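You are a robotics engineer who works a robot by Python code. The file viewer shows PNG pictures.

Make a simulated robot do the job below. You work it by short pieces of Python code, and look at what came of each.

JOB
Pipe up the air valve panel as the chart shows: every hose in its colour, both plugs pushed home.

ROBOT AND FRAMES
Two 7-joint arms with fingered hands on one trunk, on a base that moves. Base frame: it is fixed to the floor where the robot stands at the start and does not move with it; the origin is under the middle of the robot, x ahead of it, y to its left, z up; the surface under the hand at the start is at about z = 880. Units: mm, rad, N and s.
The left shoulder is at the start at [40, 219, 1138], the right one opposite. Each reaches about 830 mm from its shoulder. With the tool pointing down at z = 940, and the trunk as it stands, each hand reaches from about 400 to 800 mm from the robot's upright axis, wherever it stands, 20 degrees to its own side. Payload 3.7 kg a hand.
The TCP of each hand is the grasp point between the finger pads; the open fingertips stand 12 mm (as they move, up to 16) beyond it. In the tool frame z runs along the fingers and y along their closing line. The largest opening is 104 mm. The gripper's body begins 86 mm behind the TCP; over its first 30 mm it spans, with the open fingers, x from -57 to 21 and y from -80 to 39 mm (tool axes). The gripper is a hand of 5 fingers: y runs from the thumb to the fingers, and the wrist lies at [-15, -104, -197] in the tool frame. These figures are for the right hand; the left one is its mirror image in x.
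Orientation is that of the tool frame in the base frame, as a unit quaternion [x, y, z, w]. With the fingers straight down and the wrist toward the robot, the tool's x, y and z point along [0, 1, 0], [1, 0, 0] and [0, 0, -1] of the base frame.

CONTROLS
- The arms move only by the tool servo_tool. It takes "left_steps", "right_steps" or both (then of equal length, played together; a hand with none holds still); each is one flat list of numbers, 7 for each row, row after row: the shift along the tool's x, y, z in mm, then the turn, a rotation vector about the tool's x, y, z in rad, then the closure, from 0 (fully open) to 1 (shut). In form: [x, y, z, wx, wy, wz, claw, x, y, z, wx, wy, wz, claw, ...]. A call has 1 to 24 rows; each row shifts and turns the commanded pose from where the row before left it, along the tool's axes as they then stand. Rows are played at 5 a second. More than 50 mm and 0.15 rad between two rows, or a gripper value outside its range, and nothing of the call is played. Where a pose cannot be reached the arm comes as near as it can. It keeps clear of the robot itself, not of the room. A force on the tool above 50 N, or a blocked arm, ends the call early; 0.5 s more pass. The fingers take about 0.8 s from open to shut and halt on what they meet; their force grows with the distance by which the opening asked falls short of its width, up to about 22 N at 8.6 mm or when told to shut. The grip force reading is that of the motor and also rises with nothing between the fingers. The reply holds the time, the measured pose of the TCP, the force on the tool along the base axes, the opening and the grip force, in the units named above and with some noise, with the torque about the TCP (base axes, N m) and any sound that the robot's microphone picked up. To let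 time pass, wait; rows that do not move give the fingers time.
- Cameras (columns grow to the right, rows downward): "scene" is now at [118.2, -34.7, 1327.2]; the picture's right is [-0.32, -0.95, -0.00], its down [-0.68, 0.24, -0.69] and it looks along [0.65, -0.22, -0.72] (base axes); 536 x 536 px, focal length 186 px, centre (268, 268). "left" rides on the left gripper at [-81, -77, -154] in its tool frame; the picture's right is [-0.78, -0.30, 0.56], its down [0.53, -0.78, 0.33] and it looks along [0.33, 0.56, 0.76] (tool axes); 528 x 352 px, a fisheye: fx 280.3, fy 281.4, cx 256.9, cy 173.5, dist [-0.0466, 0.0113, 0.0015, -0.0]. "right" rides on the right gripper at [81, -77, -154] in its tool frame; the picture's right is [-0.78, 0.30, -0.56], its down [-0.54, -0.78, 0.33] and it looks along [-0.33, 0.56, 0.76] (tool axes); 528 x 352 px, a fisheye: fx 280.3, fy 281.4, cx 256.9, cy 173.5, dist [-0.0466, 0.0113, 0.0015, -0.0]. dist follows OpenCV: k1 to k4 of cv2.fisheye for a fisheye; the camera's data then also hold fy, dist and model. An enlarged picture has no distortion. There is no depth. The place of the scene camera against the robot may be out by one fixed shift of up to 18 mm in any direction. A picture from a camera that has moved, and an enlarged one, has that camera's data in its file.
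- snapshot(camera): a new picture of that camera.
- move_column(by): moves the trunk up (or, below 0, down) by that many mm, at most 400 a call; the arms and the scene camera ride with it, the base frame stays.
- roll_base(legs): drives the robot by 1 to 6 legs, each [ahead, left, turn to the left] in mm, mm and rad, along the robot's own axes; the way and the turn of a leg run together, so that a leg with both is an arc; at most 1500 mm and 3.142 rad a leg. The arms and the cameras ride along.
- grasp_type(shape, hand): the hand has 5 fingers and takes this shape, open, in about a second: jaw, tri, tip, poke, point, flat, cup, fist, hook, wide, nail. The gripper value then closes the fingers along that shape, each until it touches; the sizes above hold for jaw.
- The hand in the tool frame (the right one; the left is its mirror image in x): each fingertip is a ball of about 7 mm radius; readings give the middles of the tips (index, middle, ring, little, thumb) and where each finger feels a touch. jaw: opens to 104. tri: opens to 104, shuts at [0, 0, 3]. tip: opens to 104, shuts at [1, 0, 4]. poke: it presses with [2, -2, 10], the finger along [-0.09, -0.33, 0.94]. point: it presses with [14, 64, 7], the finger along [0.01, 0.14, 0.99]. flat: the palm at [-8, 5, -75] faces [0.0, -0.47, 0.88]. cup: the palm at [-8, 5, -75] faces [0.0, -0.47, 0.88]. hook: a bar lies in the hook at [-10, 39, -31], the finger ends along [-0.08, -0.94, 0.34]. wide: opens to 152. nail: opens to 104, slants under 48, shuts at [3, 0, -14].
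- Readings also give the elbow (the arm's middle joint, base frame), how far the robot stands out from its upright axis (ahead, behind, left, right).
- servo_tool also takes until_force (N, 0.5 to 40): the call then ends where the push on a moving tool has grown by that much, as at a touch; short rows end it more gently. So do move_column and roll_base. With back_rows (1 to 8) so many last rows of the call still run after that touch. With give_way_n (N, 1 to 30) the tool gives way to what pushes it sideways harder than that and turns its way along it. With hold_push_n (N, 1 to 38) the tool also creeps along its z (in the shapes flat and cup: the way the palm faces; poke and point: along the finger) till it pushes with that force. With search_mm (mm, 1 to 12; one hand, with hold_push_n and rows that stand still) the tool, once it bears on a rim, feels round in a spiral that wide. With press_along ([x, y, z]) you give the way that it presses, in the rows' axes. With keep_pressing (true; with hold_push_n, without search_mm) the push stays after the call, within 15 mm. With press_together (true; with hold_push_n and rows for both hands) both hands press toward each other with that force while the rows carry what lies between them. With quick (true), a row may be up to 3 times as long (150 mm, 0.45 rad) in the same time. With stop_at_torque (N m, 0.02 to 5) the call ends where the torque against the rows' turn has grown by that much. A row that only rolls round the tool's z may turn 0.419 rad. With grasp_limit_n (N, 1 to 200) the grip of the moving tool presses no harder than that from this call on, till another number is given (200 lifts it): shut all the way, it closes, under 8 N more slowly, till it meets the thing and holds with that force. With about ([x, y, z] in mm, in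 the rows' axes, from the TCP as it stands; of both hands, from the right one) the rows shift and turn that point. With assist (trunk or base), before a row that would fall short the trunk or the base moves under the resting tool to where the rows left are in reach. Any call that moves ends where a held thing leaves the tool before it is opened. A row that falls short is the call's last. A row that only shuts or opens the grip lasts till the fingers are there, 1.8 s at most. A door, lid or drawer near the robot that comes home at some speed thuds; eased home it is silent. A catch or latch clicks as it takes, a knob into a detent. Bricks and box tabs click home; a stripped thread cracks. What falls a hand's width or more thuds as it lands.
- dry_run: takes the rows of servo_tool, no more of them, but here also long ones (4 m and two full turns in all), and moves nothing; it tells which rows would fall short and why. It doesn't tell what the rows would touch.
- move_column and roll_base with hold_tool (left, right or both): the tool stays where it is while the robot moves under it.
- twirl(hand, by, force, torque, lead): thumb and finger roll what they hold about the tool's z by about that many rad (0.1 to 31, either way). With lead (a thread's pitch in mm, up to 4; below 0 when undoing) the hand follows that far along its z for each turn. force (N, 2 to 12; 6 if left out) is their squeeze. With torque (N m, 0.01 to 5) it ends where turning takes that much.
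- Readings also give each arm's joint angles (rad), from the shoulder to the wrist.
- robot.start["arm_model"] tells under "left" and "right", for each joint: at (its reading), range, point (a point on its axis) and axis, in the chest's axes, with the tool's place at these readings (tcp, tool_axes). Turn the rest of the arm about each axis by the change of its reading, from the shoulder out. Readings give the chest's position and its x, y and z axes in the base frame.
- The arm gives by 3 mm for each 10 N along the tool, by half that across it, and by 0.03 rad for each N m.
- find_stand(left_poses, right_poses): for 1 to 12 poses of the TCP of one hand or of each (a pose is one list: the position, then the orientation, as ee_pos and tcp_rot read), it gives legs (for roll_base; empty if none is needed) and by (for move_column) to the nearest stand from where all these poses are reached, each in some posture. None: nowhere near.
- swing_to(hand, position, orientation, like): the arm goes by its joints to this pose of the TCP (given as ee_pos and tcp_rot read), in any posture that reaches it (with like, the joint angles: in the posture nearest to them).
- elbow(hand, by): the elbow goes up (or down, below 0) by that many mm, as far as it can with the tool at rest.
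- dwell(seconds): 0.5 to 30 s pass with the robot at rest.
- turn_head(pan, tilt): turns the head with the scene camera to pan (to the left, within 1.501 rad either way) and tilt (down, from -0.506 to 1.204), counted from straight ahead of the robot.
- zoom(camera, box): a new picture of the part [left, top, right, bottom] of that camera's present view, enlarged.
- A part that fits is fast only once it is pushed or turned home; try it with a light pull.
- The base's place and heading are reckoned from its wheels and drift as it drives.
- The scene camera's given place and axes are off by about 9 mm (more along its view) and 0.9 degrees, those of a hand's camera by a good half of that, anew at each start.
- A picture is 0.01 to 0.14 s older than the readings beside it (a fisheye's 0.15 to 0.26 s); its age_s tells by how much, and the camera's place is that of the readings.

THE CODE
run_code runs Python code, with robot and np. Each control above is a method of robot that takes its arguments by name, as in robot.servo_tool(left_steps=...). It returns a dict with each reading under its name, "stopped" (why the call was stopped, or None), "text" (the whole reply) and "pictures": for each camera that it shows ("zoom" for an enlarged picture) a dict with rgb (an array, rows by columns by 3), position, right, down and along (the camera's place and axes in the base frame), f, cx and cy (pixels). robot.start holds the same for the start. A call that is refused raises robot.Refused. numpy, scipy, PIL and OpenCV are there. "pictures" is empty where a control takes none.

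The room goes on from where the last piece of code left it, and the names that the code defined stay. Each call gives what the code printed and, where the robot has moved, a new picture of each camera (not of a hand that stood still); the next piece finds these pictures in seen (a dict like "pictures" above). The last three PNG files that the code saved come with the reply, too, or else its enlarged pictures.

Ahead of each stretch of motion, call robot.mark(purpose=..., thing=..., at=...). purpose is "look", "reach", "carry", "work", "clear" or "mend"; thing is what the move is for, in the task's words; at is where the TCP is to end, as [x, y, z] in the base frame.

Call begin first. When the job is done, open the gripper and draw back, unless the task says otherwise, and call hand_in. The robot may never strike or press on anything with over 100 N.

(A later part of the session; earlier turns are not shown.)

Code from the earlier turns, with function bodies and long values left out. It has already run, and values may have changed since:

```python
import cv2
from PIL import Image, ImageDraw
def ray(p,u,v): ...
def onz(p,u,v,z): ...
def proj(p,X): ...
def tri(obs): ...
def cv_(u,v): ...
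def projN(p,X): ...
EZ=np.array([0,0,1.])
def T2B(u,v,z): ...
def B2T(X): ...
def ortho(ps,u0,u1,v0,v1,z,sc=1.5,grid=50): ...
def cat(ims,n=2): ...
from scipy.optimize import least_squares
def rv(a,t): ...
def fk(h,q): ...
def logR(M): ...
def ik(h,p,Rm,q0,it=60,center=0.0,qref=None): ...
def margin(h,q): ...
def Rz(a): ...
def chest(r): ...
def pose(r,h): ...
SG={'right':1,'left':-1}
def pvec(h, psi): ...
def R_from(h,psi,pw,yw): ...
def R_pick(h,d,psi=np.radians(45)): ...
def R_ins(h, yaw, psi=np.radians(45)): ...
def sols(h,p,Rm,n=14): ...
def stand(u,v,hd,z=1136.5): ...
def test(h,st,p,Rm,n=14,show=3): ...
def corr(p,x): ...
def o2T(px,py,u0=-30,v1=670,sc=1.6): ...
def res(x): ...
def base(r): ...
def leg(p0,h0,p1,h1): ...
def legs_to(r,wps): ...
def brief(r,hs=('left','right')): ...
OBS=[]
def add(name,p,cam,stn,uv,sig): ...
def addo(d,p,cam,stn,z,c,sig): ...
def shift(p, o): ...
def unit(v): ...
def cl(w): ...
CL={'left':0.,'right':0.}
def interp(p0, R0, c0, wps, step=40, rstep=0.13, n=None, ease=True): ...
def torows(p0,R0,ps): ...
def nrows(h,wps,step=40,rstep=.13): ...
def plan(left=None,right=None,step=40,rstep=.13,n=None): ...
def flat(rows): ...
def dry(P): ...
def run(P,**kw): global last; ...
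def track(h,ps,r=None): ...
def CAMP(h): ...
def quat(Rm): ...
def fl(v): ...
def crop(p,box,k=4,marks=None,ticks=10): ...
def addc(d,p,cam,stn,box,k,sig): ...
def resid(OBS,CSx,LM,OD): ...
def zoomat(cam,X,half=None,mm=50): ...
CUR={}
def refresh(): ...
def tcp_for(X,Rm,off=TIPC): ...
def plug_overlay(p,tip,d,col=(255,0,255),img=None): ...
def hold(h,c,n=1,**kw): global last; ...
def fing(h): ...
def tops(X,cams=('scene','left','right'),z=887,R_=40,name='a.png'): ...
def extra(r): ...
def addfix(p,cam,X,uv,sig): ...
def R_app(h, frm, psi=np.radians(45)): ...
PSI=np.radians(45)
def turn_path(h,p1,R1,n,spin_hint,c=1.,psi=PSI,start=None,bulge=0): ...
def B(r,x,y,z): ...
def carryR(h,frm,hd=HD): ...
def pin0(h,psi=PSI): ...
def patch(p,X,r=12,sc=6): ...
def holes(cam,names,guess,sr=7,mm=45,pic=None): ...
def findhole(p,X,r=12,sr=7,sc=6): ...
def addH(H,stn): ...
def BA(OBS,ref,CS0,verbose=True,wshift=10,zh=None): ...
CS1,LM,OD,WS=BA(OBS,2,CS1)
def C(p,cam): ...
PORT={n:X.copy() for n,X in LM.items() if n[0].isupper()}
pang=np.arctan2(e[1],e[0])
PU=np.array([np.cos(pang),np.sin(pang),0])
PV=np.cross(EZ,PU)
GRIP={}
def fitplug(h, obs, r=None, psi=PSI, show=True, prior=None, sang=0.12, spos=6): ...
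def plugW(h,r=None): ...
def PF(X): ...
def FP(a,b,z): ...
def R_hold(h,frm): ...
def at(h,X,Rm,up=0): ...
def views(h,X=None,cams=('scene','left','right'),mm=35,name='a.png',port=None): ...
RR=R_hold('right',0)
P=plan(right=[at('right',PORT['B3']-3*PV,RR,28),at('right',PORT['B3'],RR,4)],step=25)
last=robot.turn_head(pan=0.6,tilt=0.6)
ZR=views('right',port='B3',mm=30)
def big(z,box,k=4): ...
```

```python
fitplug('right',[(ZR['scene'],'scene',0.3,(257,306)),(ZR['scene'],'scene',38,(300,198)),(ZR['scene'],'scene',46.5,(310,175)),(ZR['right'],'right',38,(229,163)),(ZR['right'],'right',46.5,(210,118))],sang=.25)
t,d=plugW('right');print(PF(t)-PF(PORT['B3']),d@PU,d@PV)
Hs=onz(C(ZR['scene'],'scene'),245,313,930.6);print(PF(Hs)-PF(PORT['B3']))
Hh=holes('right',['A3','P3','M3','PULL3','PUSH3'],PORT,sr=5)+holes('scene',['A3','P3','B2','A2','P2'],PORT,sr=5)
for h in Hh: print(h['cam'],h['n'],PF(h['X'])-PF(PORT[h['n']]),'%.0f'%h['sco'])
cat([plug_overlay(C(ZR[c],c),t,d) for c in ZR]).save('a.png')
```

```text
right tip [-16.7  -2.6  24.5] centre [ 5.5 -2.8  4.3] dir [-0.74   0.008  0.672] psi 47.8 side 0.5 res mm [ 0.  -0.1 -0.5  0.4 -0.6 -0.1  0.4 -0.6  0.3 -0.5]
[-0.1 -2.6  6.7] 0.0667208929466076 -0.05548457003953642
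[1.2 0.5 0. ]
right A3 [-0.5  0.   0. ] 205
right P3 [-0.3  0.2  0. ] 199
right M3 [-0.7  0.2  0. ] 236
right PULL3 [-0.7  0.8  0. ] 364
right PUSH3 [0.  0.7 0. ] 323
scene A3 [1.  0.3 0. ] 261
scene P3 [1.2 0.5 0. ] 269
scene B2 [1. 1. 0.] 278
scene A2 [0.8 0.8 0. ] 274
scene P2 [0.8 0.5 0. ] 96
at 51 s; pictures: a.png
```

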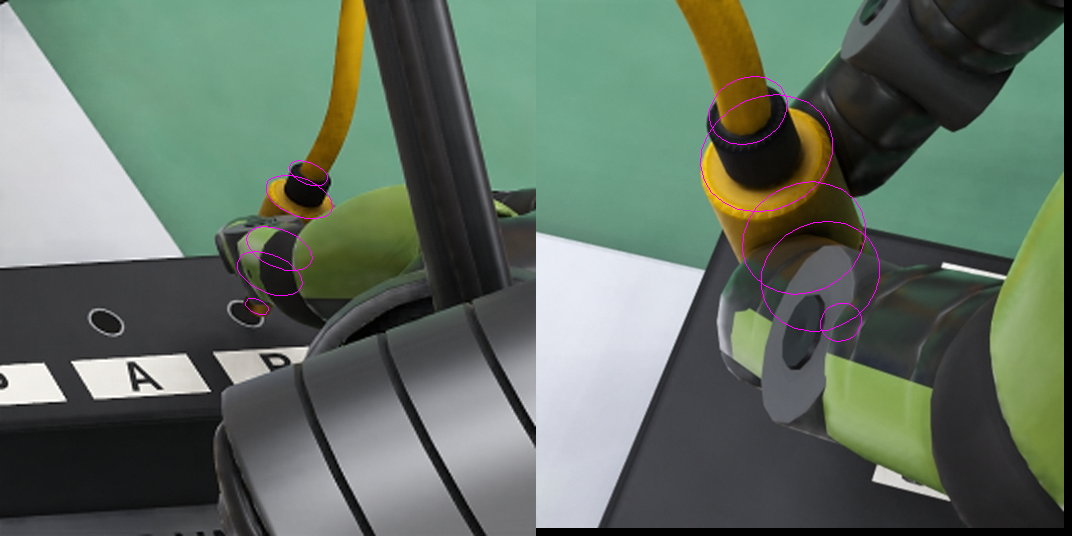

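```python
CO={'scene':np.zeros(3),'left':np.zeros(3),'right':np.zeros(3)}  # local offsets of each camera from the holes seen nearby
def C2(z,c):
    q=C(z,c);q['position']=q['position']-CO[c];return q
def setCO(Hh,minsco=120):
    for c in CO:
        d=[h['X']-PORT[h['n']] for h in Hh if h['cam']==c and h['sco']>minsco]
        if d: CO[c]=np.median(d,0)
    print('CO',{c:np.array([v@PU,v@PV]) for c,v in CO.items()})
setCO(Hh)
def fitplug(h,obs,r=None,psi=PSI,prior=None,sang=.15,spos=5,sy=.5):
    r=r or last;pt=pvec(h,psi) if prior is None else prior[1];t0=np.array([2.*SG[h],0,6])+30*pt if prior is None else prior[0]
    a=unit(np.cross(pt,[0,1,0]));b=np.cross(pt,a)
    tc=r.get(h+'_touch');ft=r[h+'_fingertips'];y0=(ft[0][1]+ft[4][1])/2
    if tc and tc[0] and tc[4]: y0=(y0+(tc[0][1]+tc[4][1])/2)/2
    def mk(x):
        d=unit(pt+x[3]*a+x[4]*b);return t0-30*pt+x[:3]+30*d,d
    def res(x):
        t,d=mk(x);o=[]
        for ob in obs:
            z,c,s_,uv=ob[:4];p,Rm=pose(ob[4] if len(ob)>4 else r,h);X=p+Rm@(t-s_*d);pc=C2(z,c)
            o+=list((proj(pc,X)-uv)*((X-pc['position'])@pc['along'])/pc['f']/.5)
        return np.r_[o,x[0]/spos,((t-30*d)[1]-y0)/sy,x[2]/spos,x[3:]/sang]
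    so=least_squares(res,np.zeros(5));t,d=mk(so.x);GRIP[h]=(t,d)
    print(h,'tip',t,'centre',t-30*d,'y0 %.1f'%y0,'psi %.1f side %.1f'%(np.degrees(np.arctan2(-SG[h]*d[0],d[2])),np.degrees(np.arcsin(d[1]))),'res mm',so.fun[:-5]*.5)
    return t,d
fitplug('right',[(ZR['scene'],'scene',0.3,(257,306)),(ZR['scene'],'scene',38,(300,198)),(ZR['scene'],'scene',46.5,(310,175)),(ZR['right'],'right',38,(229,163)),(ZR['right'],'right',46.5,(210,118))],sang=.25)
t,d=plugW('right');print(PF(t)-PF(PORT['B3']),d@PU,d@PV)
for hh in (1,3,5,7): print(hh,PF(onz(C2(ZR['scene'],'scene'),257,306,930.6+hh))-PF(PORT['B3']))
```

```text
CO {'scene': array([1. , 0.7]), 'left': array([0., 0.]), 'right': array([-0.5,  0.2])}
right tip [-17.7  -1.3  27.6] centre [ 4.5 -1.2  7.4] y0 -0.9 psi 47.6 side -0.1 res mm [ 0.1 -0.1 -0.1  0.6 -0.1  0.1 -0.2 -0.4 -0.1 -0.3]
[ 1.4 -1.2  3.8] 0.05667436736930301 -0.053491815135647935
1 [3.7 0.9 1. ]
3 [ 2.1 -0.5  3. ]
5 [ 0.4 -1.9  5. ]
7 [-1.3 -3.4  7. ]
at 51 s; pictures: none, as the robot has not moved
```

```python
def rel(h,port):
    t,d=plugW(h);e=PF(t)-PF(PORT[port]);F=np.array(last[h+'_ft_force']);print('  ',h,port,'pin',e,'tilt %.1f %.1f'%(np.degrees(d@PU),np.degrees(d@PV)),'F',np.array([F@PU,F@PV,F[2]]));return e
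RR=R_hold('right',0)
robot.mark(purpose='work',thing='yellow plug into BREAKER VALVE B',at=fl(at('right',PORT['B3'],RR,-12)[0]))
run(plan(right=[at('right',PORT['B3'],RR,2.5)],n=[2]));rel('right','B3')
run(plan(right=[at('right',PORT['B3'],RR,-13)],step=2),until_force=4);rel('right','B3');fing('right')
ZR=views('right',port='B3',mm=30)
```

```text
right err [-0.5  0.6 -0.2] rot 0.003
   right B3 pin [-0.5  0.6  2.3] tilt 0.1 0.1 F [-0.4  1.2  0.3]
  >> ["stopped in row 7 (right hand): the force on the tool changed by as much as was asked; the commanded pose now lies on the row's line, as far along as the tool got"]
   right err [ 0.1 -0.7  9.6] rot 0.005
   right B3 pin [ 0.3 -0.7 -3.4] tilt 0.2 0.1 F [ 1.5 -0.2  2. ]
  right tips [0.7, 9.6, 5.3] [2.3, -12.2, 3.5] touch [[1.4, 5.5, 4.8], None, None, None, [3.0, -6.7, 4.3]] w 4.0 ff 17.1 F [1.5, -0.3, 2.0]
views ['scene', 'right']
at 54 s; pictures: scene, right, a.png
```

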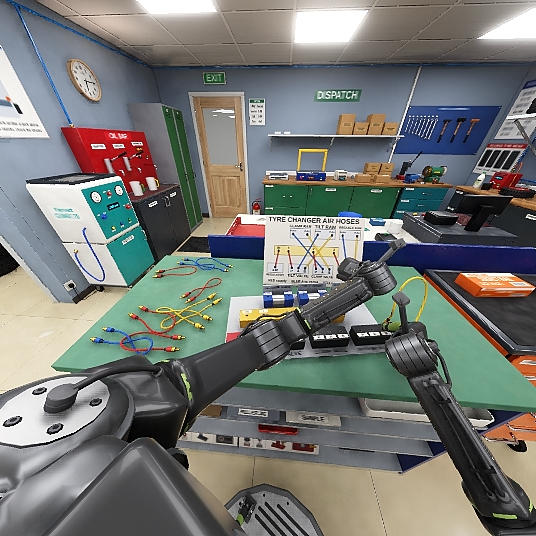

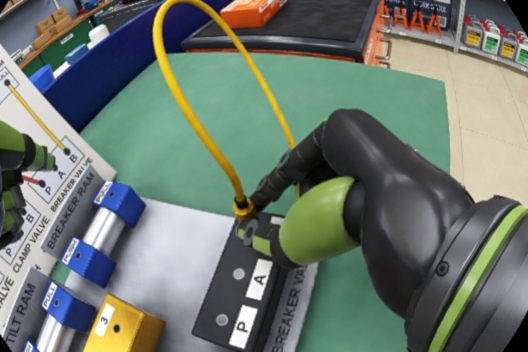

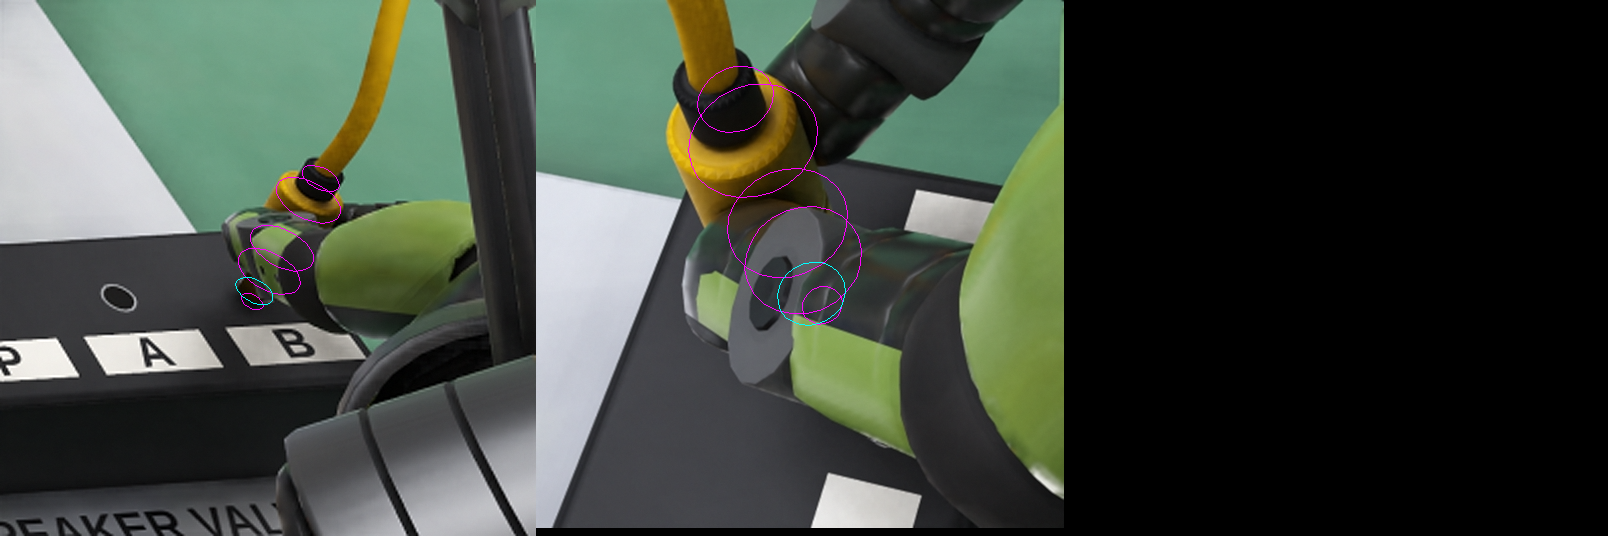

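```python
cat([big(ZR['scene'],(200,140,370,330),4),big(ZR['right'],(110,30,300,220),4)]).save('a.png');print(last['text'])
```

```text
t: 53.5
left_ee_pos: [1252.0, -309.2, 1030.6]
left_tcp_rot: [-0.203, 0.893, 0.113, 0.386]
left_ft_force: [-0.1, 0.8, 0.2]
left_torque: [0.01, -0.03, -0.03]
left_grip_width: 0.0
left_finger_force: 21.7
left_shape: tip
left_fingertips: [[-1.8, 3.7, 3.8], [8.6, -3.2, -58.3], [26.1, -5.3, -64.7], [37.7, -6.3, -71.3], [3.0, -2.7, 1.6]]
left_joint angles: [0.955, -0.01, -0.63, 1.223, -0.326, -1.431, 1.976]
left_elbow: [892.8, -539.0, 1040.5]
right_ee_pos: [1275.2, -471.6, 958.9]
right_tcp_rot: [0.664, 0.629, 0.296, -0.276]
right_ft_force: [1.5, -0.3, 2.0]
right_torque: [-0.02, -0.03, -0.04]
right_grip_width: 4.0
right_finger_force: 17.1
right_shape: tip
right_fingertips: [[0.7, 9.6, 5.3], [-9.5, -2.5, -59.6], [-26.2, -4.3, -66.0], [-36.9, -5.5, -72.0], [2.3, -12.2, 3.5]]
right_touch: [[1.4, 5.5, 4.8], -, -, -, [3.0, -6.7, 4.3]]
right_joint angles: [0.658, 0.161, -0.785, 1.689, -0.22, -1.419, 1.979]
right_elbow: [1201.3, -892.3, 968.2]
right joints allow a turn about the tool's z of: [1.92, -6.283]
trunk travel left (down, up): [-448.0, 24.0]
robot x, y, heading: [843.4, -909.2, 0.854]
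stands out: [734.0, 308.0, 282.0, 324.0]
chest position: [848.9, -905.0, 1209.7]
chest axes: [[0.6567, 0.7541, -0.003], [-0.7541, 0.6567, 0.0002], [0.0021, 0.0022, 1.0]]
head pan, tilt: [0.6, 0.599]
stopped in row 7 (right hand): the force on the tool changed by as much as was asked; the commanded pose now lies on the row's line, as far along as the tool got
at 54 s; pictures: a.png
```

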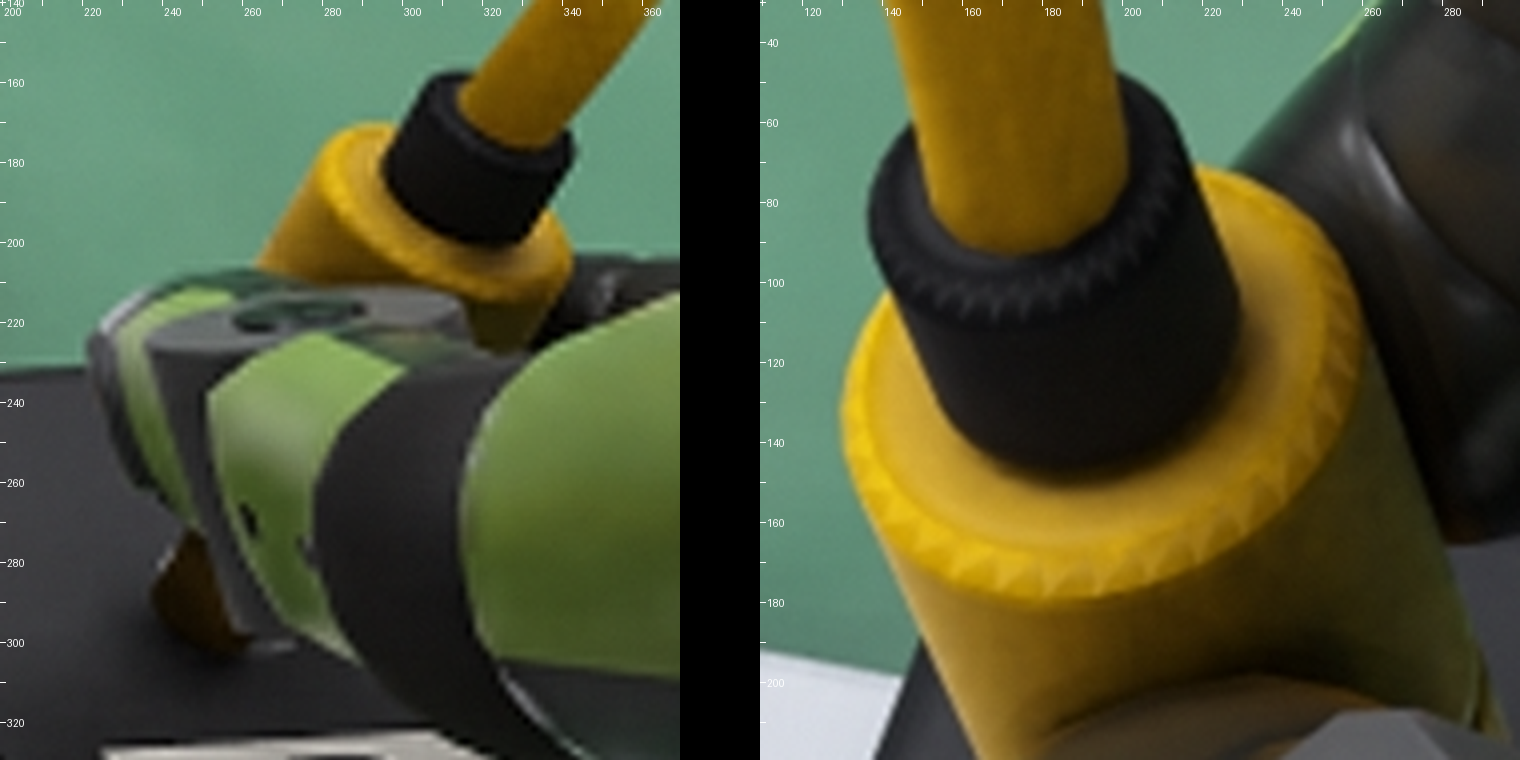

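```python
e=PF(onz(C2(ZR['scene'],'scene'),249,293,930.6))-PF(PORT['B3']);print(e)
p,Rm=pose(last,'right');sh=-e[0]*PU-e[1]*PV
run(plan(right=[(p+3.5*EZ,Rm,1.),(p+3.5*EZ+sh,Rm,1.)],n=[1,2]));rel('right','B3')
run(plan(right=[(p-12*EZ+sh,Rm,1.)],step=1.5),until_force=5);rel('right','B3');fing('right')
ZR=views('right',port='B3',mm=30)
cat([big(ZR['scene'],(180,120,370,330),4),big(ZR['right'],(110,30,300,240),4)]).save('b.png')
```

```text
[-2.8 -1.2  0. ]
   right err [-1.2 -0.2  0.8] rot 0.000
   right B3 pin [1.8 0.2 0.9] tilt 0.2 0.1 F [ 0.6 -0.7 -2. ]
  >> ['stopped in row 1 (right hand): the held thing left the tool; the commanded pose is now the measured one']
   right err [-1.5 -0.4 16.4] rot 0.000
   right B3 pin [1.5 0.  1. ] tilt 0.2 0.1 F [ 1.  -0.6 -0.1]
  right tips [1.6, 5.3, 3.7] [0.3, -6.7, 3.0] touch None w 0.0 ff 13.3 F [1.0, -0.7, -0.1]
views ['scene', 'right']
at 57 s; pictures: scene, right, a.png, b.png
```

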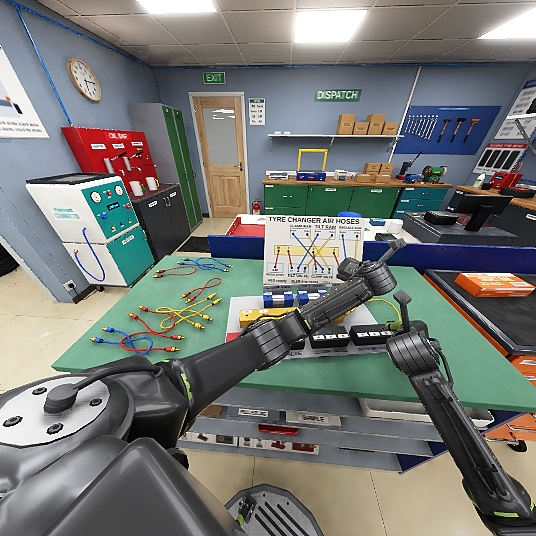

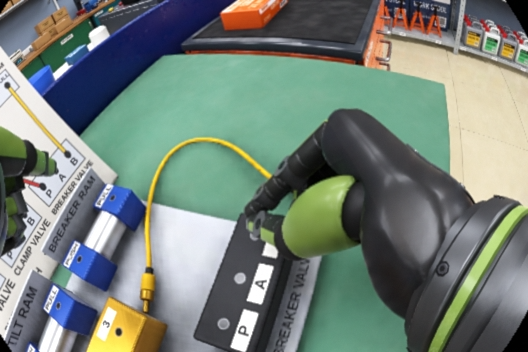

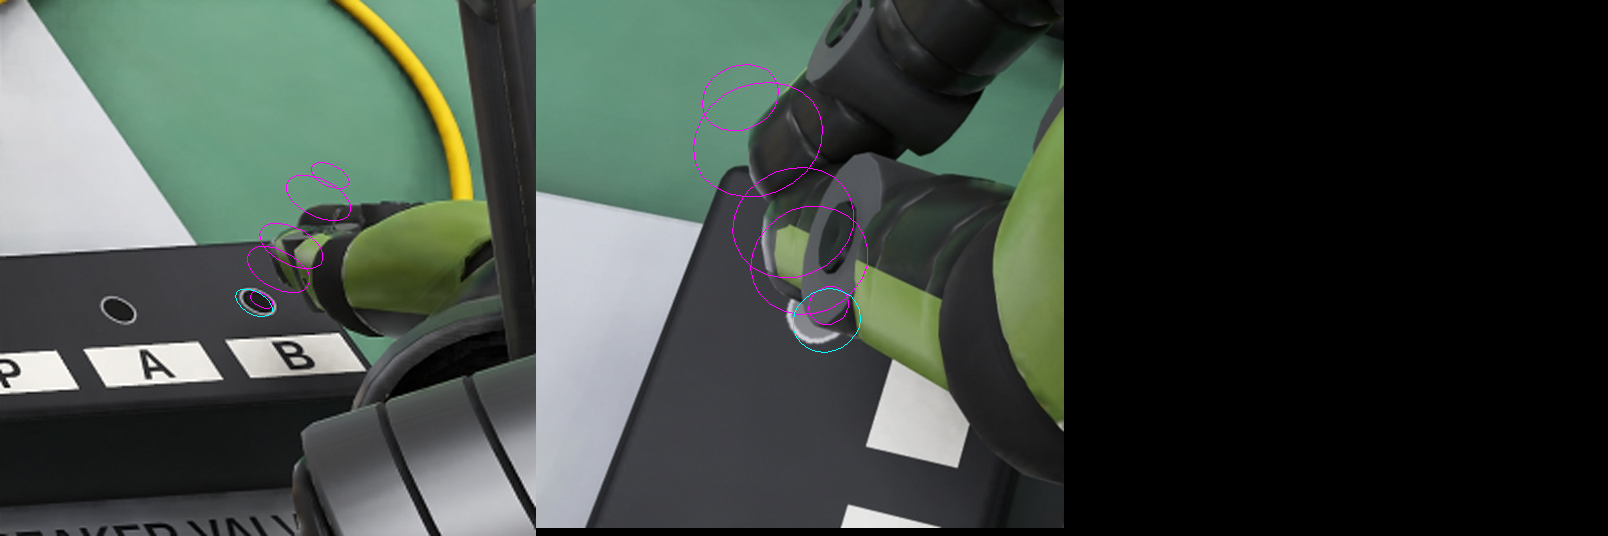

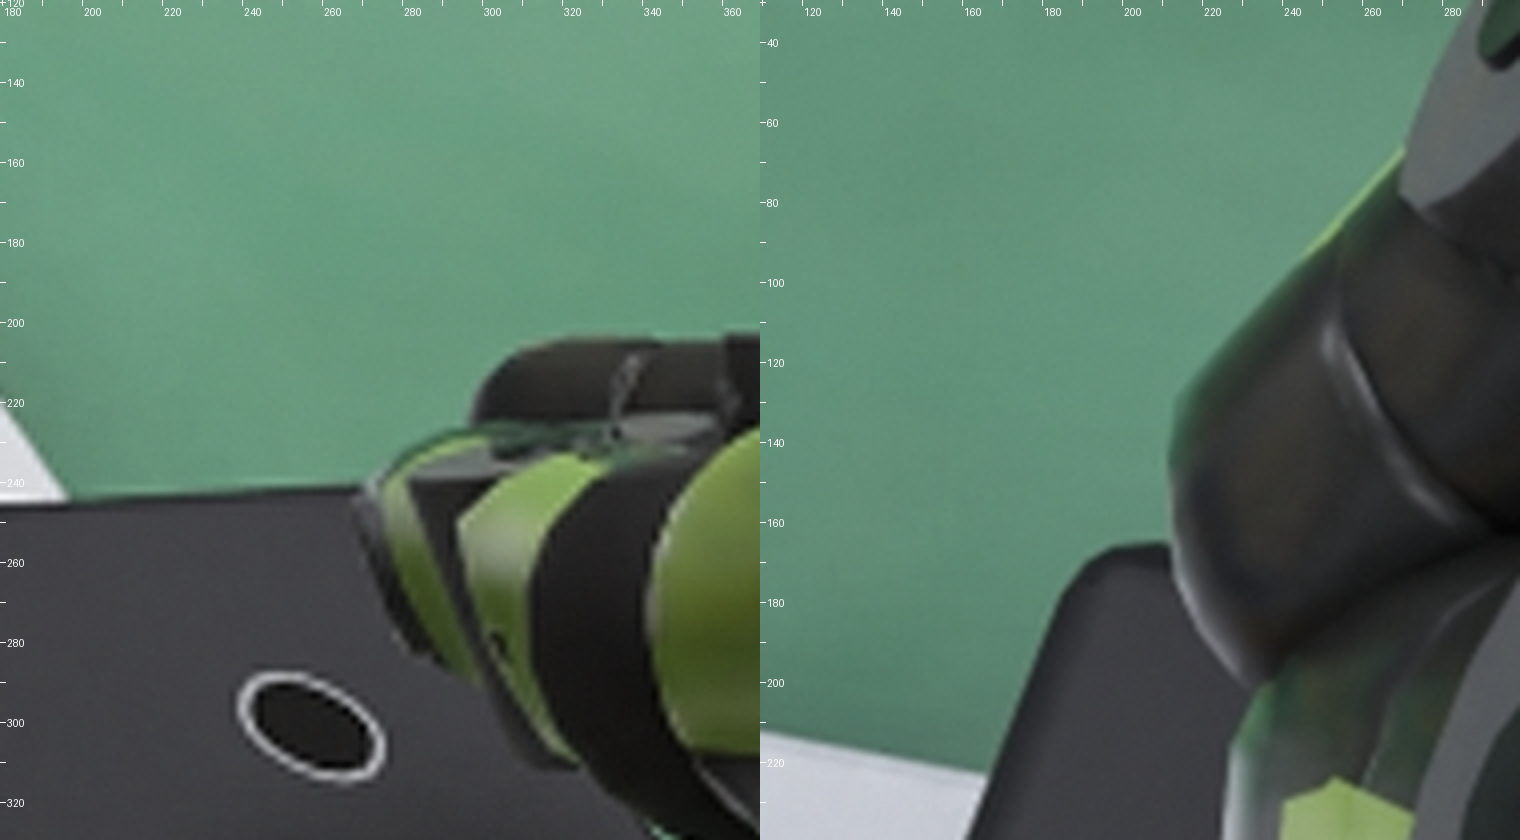

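```python
refresh()
za=zoomat('scene',FP(460,20,900),mm=170);zb=zoomat('right',FP(400,80,900),mm=120);zc=zoomat('right',FP(520,-30,890),mm=100);zd=zoomat('left',FP(420,90,900),mm=120)
cat([za,zb,zc,zd]).save('a.png')
```

```text
at 57 s; pictures: a.png
```

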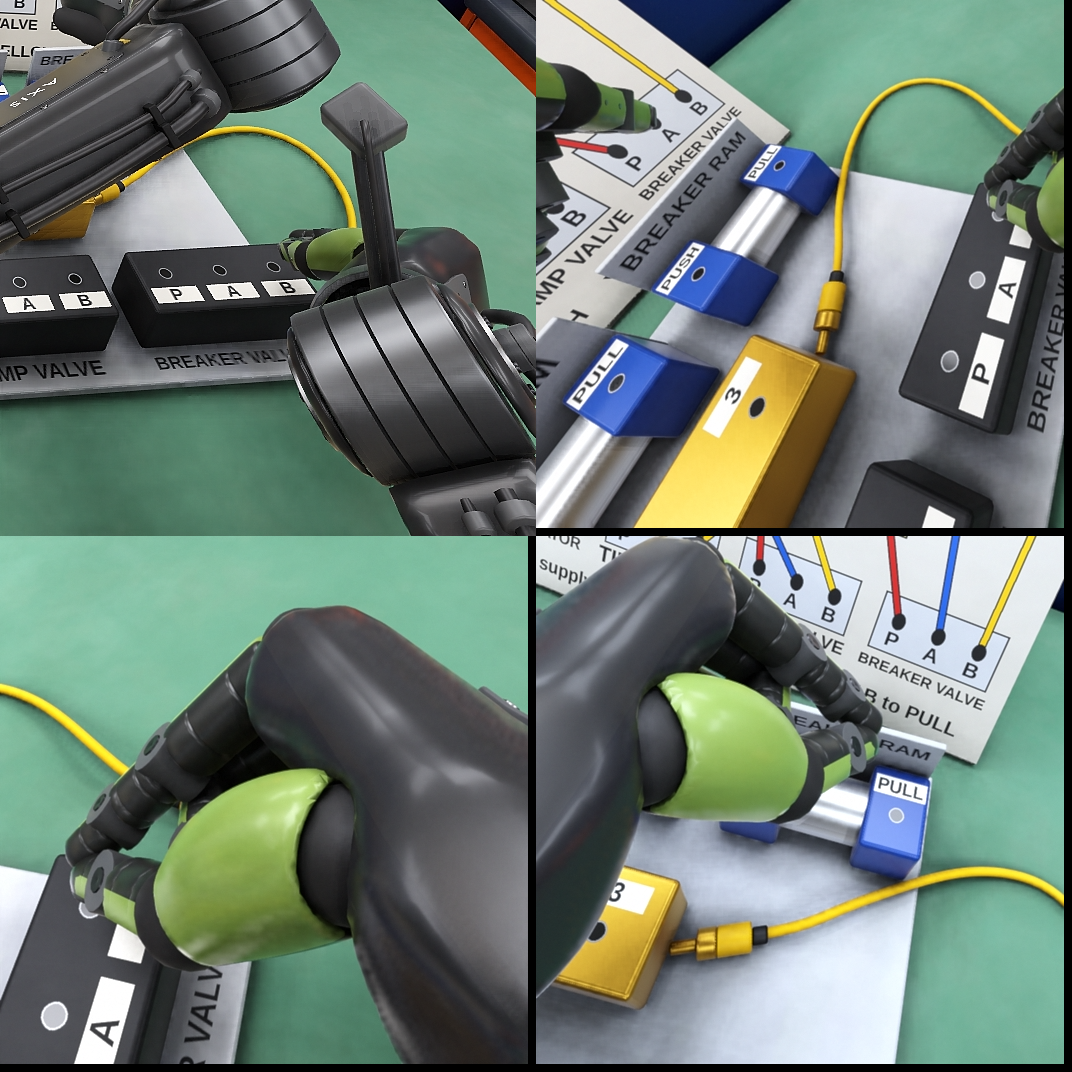

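```python
import time
Hh=holes('right',['A3','P3','M3','PULL3','PUSH3','PULL2'],PORT,sr=5)+holes('scene',['B3','A3','P3','B2','A2','P2'],PORT,sr=5)+holes('left',['M3','PULL3'],PORT,sr=5)
for h in Hh: print(h['cam'],h['n'],PF(h['X'])-PF(PORT[h['n']]),'%.0f'%h['sco'])
addH([h for h in Hh if h['sco']>120],2)
p,Rm=pose(last,'right')
robot.mark(purpose='look',thing='height of the valve top',at=fl(p-24*EZ))
run(plan(right=[(p-16*EZ-4*PU,Rm,cl(22))],step=10));fing('right')
p,Rm=pose(last,'right')
run(plan(right=[(p-14*EZ,Rm,cl(22))],step=1.5),until_force=1.5);fing('right')
p,Rm=pose(last,'right');print(PF(p))
for t_ in last.get('right_touch') or []:
    if t_: print('touch',PF(p+Rm@np.array(t_)))
```

```text
right A3 [0.8 1.2 0. ] 247
right P3 [0.7 1.3 0. ] 188
right M3 [0.2 2.  0. ] 262
right PULL3 [0.8 3.3 0. ] 354
right PUSH3 [0.8 3.2 0. ] 355
right PULL2 [0.8 3.3 0. ] 303
scene B3 [1.2 0.5 0. ] 261
scene A3 [1.  0.3 0. ] 268
scene P3 [1.2 0.3 0. ] 259
scene B2 [1.  0.8 0. ] 273
scene A2 [0.8 0.8 0. ] 280
scene P2 [0.8 0.5 0. ] 82
left M3 [0.7 0.2 0. ] -8
left PULL3 [1.2 0.3 0. ] 142
   right err [ 0.8 -0.3 -1.3] rot 0.000
  right tips [-0.1, 17.9, 4.2] [0.3, -18.1, 3.1] touch None w 21.0 ff 0.3 F [0.0, 0.1, 1.0]
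  >> ["stopped in row 6 (right hand): the force on the tool changed by as much as was asked; the commanded pose now lies on the row's line, as far along as the tool got"]
   right err [-0.3  0.4 10. ] rot 0.003
  right tips [-0.1, 17.9, 4.2] [0.0, -18.9, 3.1] touch [None, None, None, None, [-4.9, -19.3, 11.6]] w 23.1 ff 0.2 F [0.3, 0.1, 0.5]
[434.9  -8.4 942. ]
touch [415.7  -3.  930.5]
at 60 s; pictures: scene, right, 244_zoom.png, 245_zoom.png, 246_zoom.png
```

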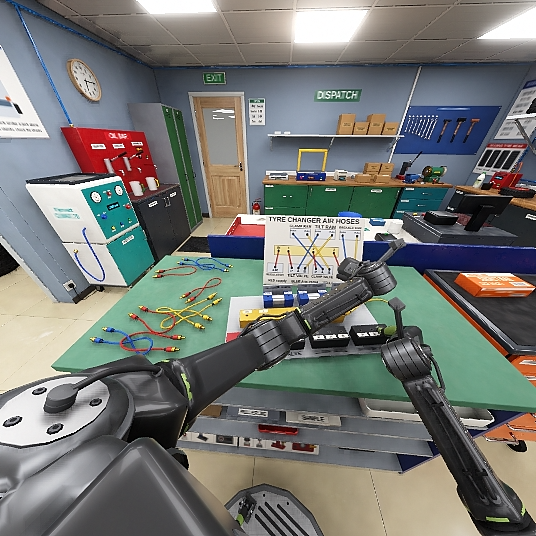

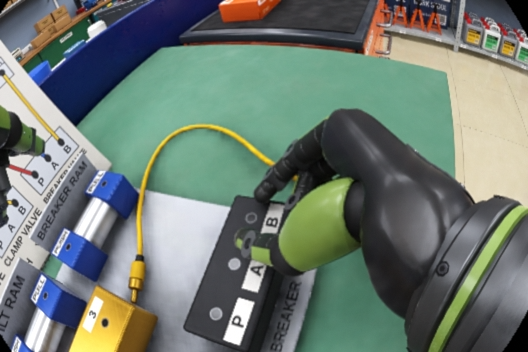

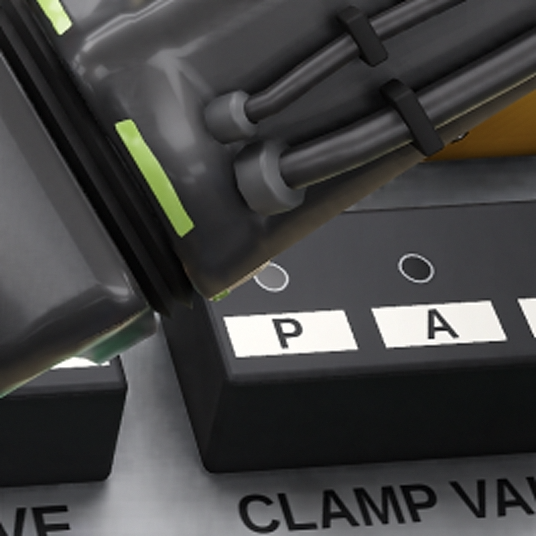

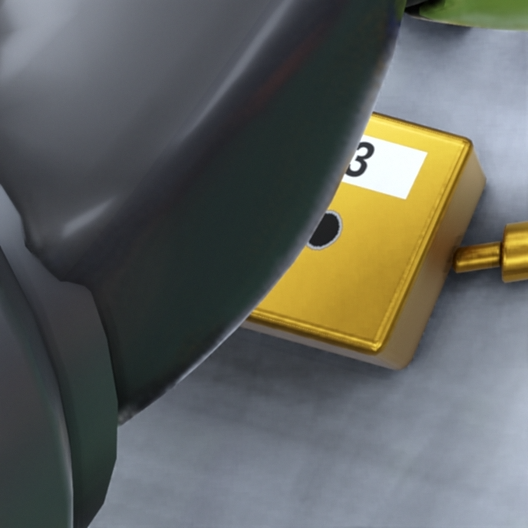

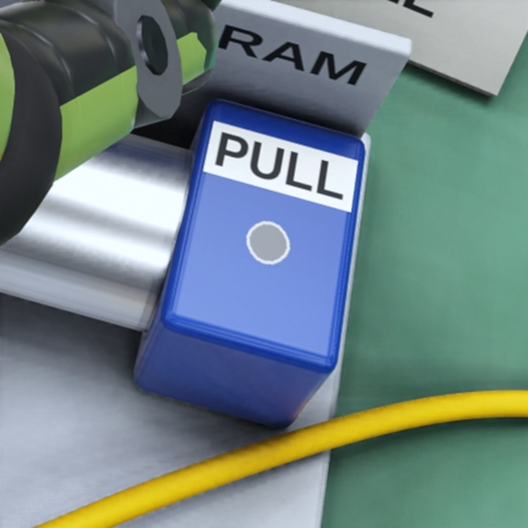

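```python
refresh()
Hh=holes('right',['B3','A3','P3','M3','PULL3','PUSH3','PULL2'],PORT,sr=5)
for h in Hh: print(h['cam'],h['n'],PF(h['X'])-PF(PORT[h['n']]),'%.0f'%h['sco'])
addH([h for h in Hh if h['sco']>120],2)
CS1,LM,OD,WS=BA(OBS,2,CS1,zh=930.5)
PORT={n:X.copy() for n,X in LM.items() if n[0].isupper()}
def setframe():
    global pang,PU,PV
    e=unit(PORT['B3']-PORT['AIR']);pang=np.arctan2(e[1],e[0]);PU=np.array([np.cos(pang),np.sin(pang),0]);PV=np.cross(EZ,PU)
setframe()
for n,X in PORT.items(): print(n,'%.1f %.1f'%tuple(PF(X)[:2]),end=' | ')
Xq=FP(370,90,897)
za=zoomat('right',Xq,mm=45);zb=zoomat('left',Xq,mm=45)
cat([za,zb]).save('a.png')
```

```text
right B3 [0.7 1.  0. ] 251
right A3 [0.3 0.8 0. ] 228
right P3 [0.2 1.  0. ] 208
right M3 [-0.5  1.5  0. ] 294
right PULL3 [-0.   2.8  0. ] 356
right PUSH3 [0.2 2.7 0. ] 344
right PULL2 [-0.  3.  0.] 152
cost 129.0 rms 0.76 ztip 888.5 zhole 930.5 ws [-5.7  0.9 -6.9]
[[-0.8661 10.5007 -0.526   0.0041  0.0178 -0.0001]
 [ 5.2567 -2.1983  3.3011 -0.0163  0.003   0.0089]
 [-0.7208  8.0336 -2.0914 -0.0022 -0.0011 -0.006 ]]
A1 129.0 0.3 | A2 263.7 0.2 | A3 398.3 0.1 | AIR 0.0 0.0 | B1 165.9 0.1 | B2 300.5 0.1 | B3 435.1 0.0 | IN 15.0 82.1 | M1 70.1 81.9 | M2 207.1 82.5 | M3 318.7 82.1 | P1 93.2 0.6 | P2 226.8 0.4 | P3 361.4 0.2 | PULL1 168.0 167.2 | PULL2 302.5 167.8 | PULL3 437.4 167.2 | PUSH1 90.6 167.9 | PUSH2 225.2 167.2 | PUSH3 359.5 167.9 |
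at 60 s; pictures: a.png
```

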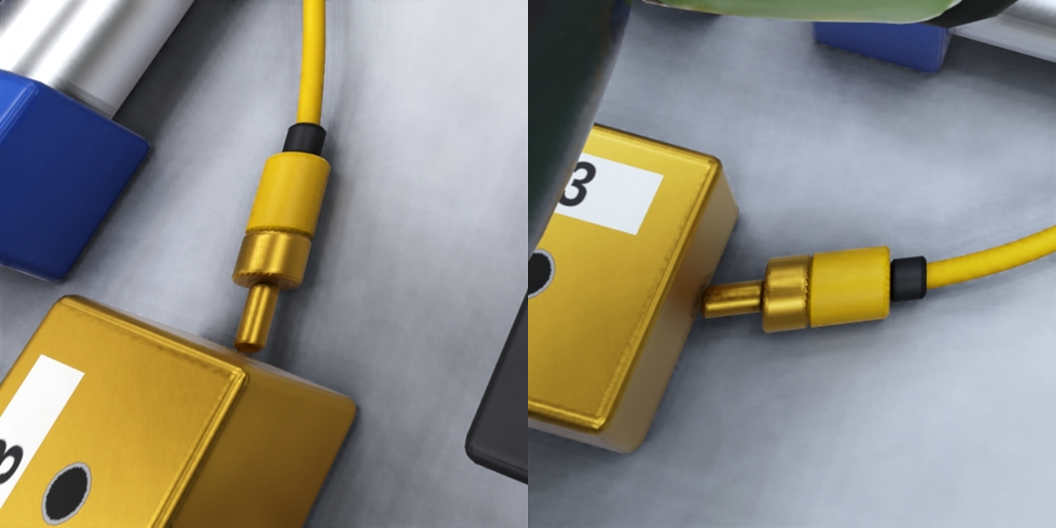

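```python
for c in CO: CO[c]=np.zeros(3)
tipA,e1=tri([(C(za,'right'),249,345),(C(zb,'left'),704-528,302)]);bootA,e2=tri([(C(za,'right'),309,131),(C(zb,'left'),925-528,277)])
print(PF(tipA),e1,PF(bootA),e2,np.linalg.norm(tipA-bootA))
def standP(a,b,hd,z=None):
    return FP(a,b,z or last['chest position'][2]),Rz(pang+np.radians(hd))
QS={'left':np.array([1.,.4,-.9,1.4,.6,-1.1,.5]),'right':np.array([1.,.4,-.9,1.4,.6,-1.1,.5])}
def solve(h,st,p,Rm):
    best=None
    for q7,q5 in((1.5,0),(-1,1.4),(.3,.8)):
        q0=QS[h].copy();q0[6]=q7;q0[4]=q5
        q,e,er=ik(h,st[1].T@(p-st[0]),st[1].T@Rm,q0,it=30,center=.15)
        if e<1 and er<.01:
            m=min(margin(h,q),q[3]-.35,.6)
            if q[5]>0: m-=.25
            if best is None or m>best[0]: best=(m,q)
            if m>.3:break
    return best or(-1,None)
def search(poses,us,vs,hds,zs=(None,),top=6,frame='T',near=None,w=.0002):
    out=[]
    for u in us:
      for v in vs:
        for hd in hds:
          for z in zs:
            st=stand(u,v,hd,z or last['chest position'][2]);ms=[];qs=[]
            for h,p,Rm in poses:
                m,q=solve(h,st,p,Rm);ms.append(m);qs.append(q)
                if m<0:break
            if min(ms)>=0: out.append((min(ms)+.1*np.mean(ms)-(w*np.hypot(u-near[0],v-near[1]) if near else 0),u,v,hd,z,ms,qs))
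    out.sort(key=lambda o:-o[0])
    for o in out[:top]: print(o[1:5],np.array2string(np.array(o[5]),precision=2))
    return out
PS=np.radians(38)
dA=unit((tipA-bootA)*[1,1,0]);GA=tipA-30*dA;RA=R_pick('left',dA,PS)
print(PF(GA),PF(GA+RA@CAMP('left')))
t0=time.time()
o=search([('left',GA,RA),('right',PORT['B3']+25*EZ,R_app('right',0,PS)),('left',PORT['PULL3']+25*EZ,R_app('left',-60,PS))],range(650,1001,70),(-330,),(50,60,70,80,90),near=(600,-347));print(time.time()-t0)
for q in o[0][6]: print(np.array2string(q,precision=2))
```

```text
[345.2  88.8 897.9] [0.0, 0.0] [388.3 104.3 896.5] [0.6, 0.6] 45.77351099461914
[373.4  99.  897.9] [560.6  84.3 928.9]
0.8328719139099121
Traceback (most recent call last):
  File "code49", line 38, in <module>
    for q in o[0][6]: print(np.array2string(q,precision=2))
             ~^^^
IndexError: list index out of range
at 60 s; pictures: none, as the robot has not moved
```

```python
o=search([('left',GA,RA)],range(650,1201,70),(-330,),(60,75,90,105,120),zs=(1210,1120),near=(600,-347),top=10)
print()
o=search([('right',PORT['B3']+25*EZ,R_app('right',0,PS)),('left',PORT['PULL3']+25*EZ,R_app('left',-60,PS))],range(500,1101,70),(-330,),(50,60,70,80,90,100),near=(800,-347),top=10)
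print()
o=search([('left',GA,RA),('right',PORT['B3']+25*EZ,R_app('right',50,PS)),('left',PORT['PULL3']+25*EZ,R_app('left',-60,PS))],range(650,1201,70),(-330,),(60,75,90,105),near=(800,-347),top=10)
```

```text
(1140, -330, 90, 1210) [0.24]
(1070, -330, 90, 1210) [0.21]
(1000, -330, 90, 1120) [0.12]
(930, -330, 75, 1210) [0.06]
(1140, -330, 90, 1120) [0.08]
(1070, -330, 90, 1120) [0.05]
(1140, -330, 75, 1210) [0.05]

(570, -330, 50, None) [0.42 0.46]
(640, -330, 60, None) [0.4  0.43]
(710, -330, 60, None) [0.31 0.53]
(640, -330, 50, None) [0.31 0.49]
(710, -330, 70, None) [0.26 0.41]
(780, -330, 70, None) [0.21 0.59]
(780, -330, 60, None) [0.17 0.49]
(710, -330, 50, None) [0.18 0.43]
(710, -330, 80, None) [0.23 0.18]
(640, -330, 70, None) [0.31 0.19]

(1070, -330, 90, None) [0.21 0.33 0.6 ]
(1140, -330, 90, None) [0.24 0.14 0.6 ]
(930, -330, 75, None) [0.06 0.47 0.6 ]
at 60 s; pictures: none, as the robot has not moved
```

```python
def rel_to(st_from,p,Rm,r=None):
    # a pose meant for the stand st_from, expressed for the base as it stands now
    bp,bh=base(r or last);c,Cm=st_from;c=c*[1,1,0];M=Rz(bh)@Cm.T
    return bp+M@(np.array(p)-c),M@Rm
ST=stand(1070,-335,90)
TA=tcp_for(GA,RA)
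pL,RL_=rel_to(ST,TA+135*EZ-20*dA,RA)
pR,RR_=rel_to(ST,FP(720,-60,1060),R_app('right',55,PS))
p0,R0=pose(last,'right');pl,Rl=pose(last,'left')
P=plan(left=[(pl+15*EZ,Rl,cl(15)),(pL,RL_,cl(32))],right=[(p0+50*EZ-15*PV,R0,cl(22)),(pR,RR_,cl(45))])
r=dry(P);track('left',P['left']);track('right',P['right'])
for h in P:
    print(h,[tuple(np.round(PF(p)).astype(int).tolist()) for p,Rm,c in P[h][::3]]);print('  cam',[tuple(np.round(PF(p+Rm@CAMP(h))).astype(int).tolist()) for p,Rm,c in P[h][::3]])
```

```text
DRY 16 rows: every row is in reach
left fingertips at the last pose, as now bent (base frame): [[1095.0, -309.0, 1031.0], [1136.0, -325.0, 1078.0], [1129.0, -326.0, 1095.0], [1127.0, -327.0, 1108.0], [1092.0, -316.0, 1036.0]]
right fingertips at the last pose, as now bent (base frame): [[1301.0, -617.0, 1056.0], [1296.0, -660.0, 1092.0], [1300.0, -679.0, 1088.0], [1304.0, -690.0, 1086.0], [1267.0, -632.0, 1057.0]]
  track left end [ 1.42 -0.01 -1.36  0.71  0.29 -1.97  0.65] min margin 0.04 maxerr 0.0
  track right end [ 0.77  0.79 -0.6   2.22  0.67 -1.47  1.61] min margin 0.29 maxerr 0.0
left [(404, 152, 1038), (382, 150, 1044), (349, 147, 1042), (316, 144, 1039), (283, 141, 1037), (249, 139, 1035)]
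  cam [(395, 50, 1198), (407, 55, 1207), (423, 60, 1193), (433, 58, 1162), (429, 50, 1117), (407, 36, 1066)]
right [(434, -16, 967), (437, -43, 1002), (442, -74, 1016), (446, -104, 1031), (451, -134, 1045), (455, -164, 1060)]
  cam [(356, -75, 1130), (362, -104, 1166), (372, -135, 1182), (381, -166, 1198), (391, -196, 1215), (400, -226, 1231)]
at 60 s; pictures: scene
```

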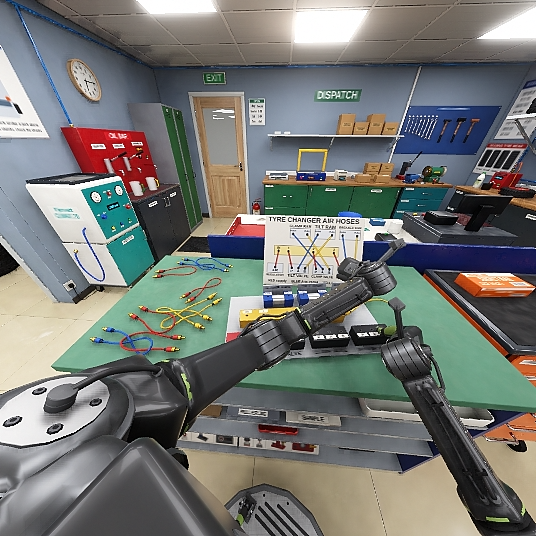

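```python
robot.mark(purpose='mend',thing='yellow hose, plug on the panel plate',at=fl(TA+135*EZ-20*dA))
run(P)
last=robot.roll_base(legs=legs_to(last,[(1070,-335,90)]));print(extra(last));brief(last)
def relocate(cams=('scene',),sr=22,show='b.png',names=None):
    # rigid shift of the port pattern from the holes seen now
    global PORT
    refresh();best=None;cam=cams[0]
    ctr=FP(230,85,930.5);zs=[zoomat(cam,FP(a,85,930.5),mm=130) for a in(80,230,380)]
    sc=3;us=np.arange(-60,500,1/sc);vs=np.arange(230,-60,-1/sc);A,Bv=np.meshgrid(us,vs)
    W=PORT['AIR']+A[...,None]*PU+Bv[...,None]*PV;W[...,2]=930.5
    img=np.zeros(A.shape+(3,),np.uint8)
    for z in zs:
        uv=projN(C(z,cam),W).astype(np.float32);h_,w_=z['rgb'].shape[:2];m=(uv[...,0]>0)&(uv[...,0]<w_-1)&(uv[...,1]>0)&(uv[...,1]<h_-1)
        img[m]=cv2.remap(np.ascontiguousarray(z['rgb']),uv[...,0],uv[...,1],cv2.INTER_CUBIC)[m]
    g=img.astype(np.float32).min(-1);yy,xx=np.mgrid[-20:21,-20:21]/sc;rr=np.hypot(xx,yy)
    k1=np.exp(-((rr-3.9)/.5)**2);k2=np.exp(-((rr-5.3)/.5)**2);k3=np.exp(-((rr-2.5)/.5)**2)
    f=lambda k:cv2.filter2D(g,-1,(k/k.sum()).astype(np.float32))
    S=np.clip(np.minimum(f(k1)-f(k2),f(k1)-f(k3)+15),0,35);S=cv2.GaussianBlur(S,(0,0),1.5)
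    Pl=np.array([PF(X)[:2] for X in PORT.values()]);c0=np.array([230,85.])
    dd=np.arange(-sr,sr+.01,1/sc);DX,DY=np.meshgrid(dd,dd)
    for th in np.arange(-.045,.0451,.003):
        Q=(Pl-c0)@np.array([[np.cos(th),np.sin(th)],[-np.sin(th),np.cos(th)]])+c0
        ix=np.clip(np.round((Q[:,0,None,None]+DX+60)*sc).astype(int),0,S.shape[1]-1);iy=np.clip(np.round((230-Q[:,1,None,None]-DY)*sc).astype(int),0,S.shape[0]-1)
        T_=S[iy,ix].sum(0);j=np.unravel_index(T_.argmax(),T_.shape)
        if best is None or T_[j]>best[0]: best=(T_[j],th,DX[j],DY[j],Q+[DX[j],DY[j]])
    print('coarse: score %.0f th %.3f shift %.1f %.1f'%best[:4])
    im=Image.fromarray(img);d=ImageDraw.Draw(im)
    for q in best[4]: x=(q[0]+60)*sc;y=(230-q[1])*sc;d.ellipse([x-18,y-18,x+18,y+18],outline='magenta')
    im.resize((im.width*2//3,im.height*2//3)).save(show)
    new={n:FP(*q,930.5) for n,q in zip(PORT,best[4])};PORT=new;setframe()
def refine(Hh,minsco=140):
    global PORT
    Hh=[h for h in Hh if h['sco']>minsco]
    A=np.array([PORT[h['n']][:2] for h in Hh]);Bq=np.array([h['X'][:2] for h in Hh]);a0,b0=A.mean(0),Bq.mean(0)
    a,b=A-a0,Bq-b0;th=np.arctan2((a[:,0]*b[:,1]-a[:,1]*b[:,0]).sum(),(a*b).sum()+2e3);M=Rz(th)[:2,:2]
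    PORT={n:np.r_[M@(X[:2]-a0)+b0,930.5] for n,X in PORT.items()};setframe()
    print('refine th %.4f shift'%th,b0-a0,' | '.join('%s %s %.1f %.1f'%(h['cam'][0],h['n'],*(PF(h['X'])-PF(PORT[h['n']]))[:2]) for h in Hh))
    return Hh
PFA=(PF(tipA),PF(bootA))
relocate()
```

```text
left err [-1.3 -0.   1.1] rot 0.001
   right err [-0.2  0.2 -0.7] rot 0.005
[]
t 67.4 stopped None base T [1075.5 -330.8] hd 90.4 chest z 1209.1
  left T [ 867.4  280.6 1033.9] F [-0.3, -0.3, -0.2] w 33.3 ff 0.1 q [ 1.33 -0.02 -1.13  0.75  0.02 -2.    0.55]
  right T [1216.6  171.4 1059.6] F [-0.2, 0.3, -0.6] w 44.6 ff 0.0 q [ 0.68  0.66 -0.46  2.23  0.61 -1.58  1.49]
coarse: score 165 th 0.003 shift -3.0 1.3
at 67 s; pictures: scene, right, left, b.png
```

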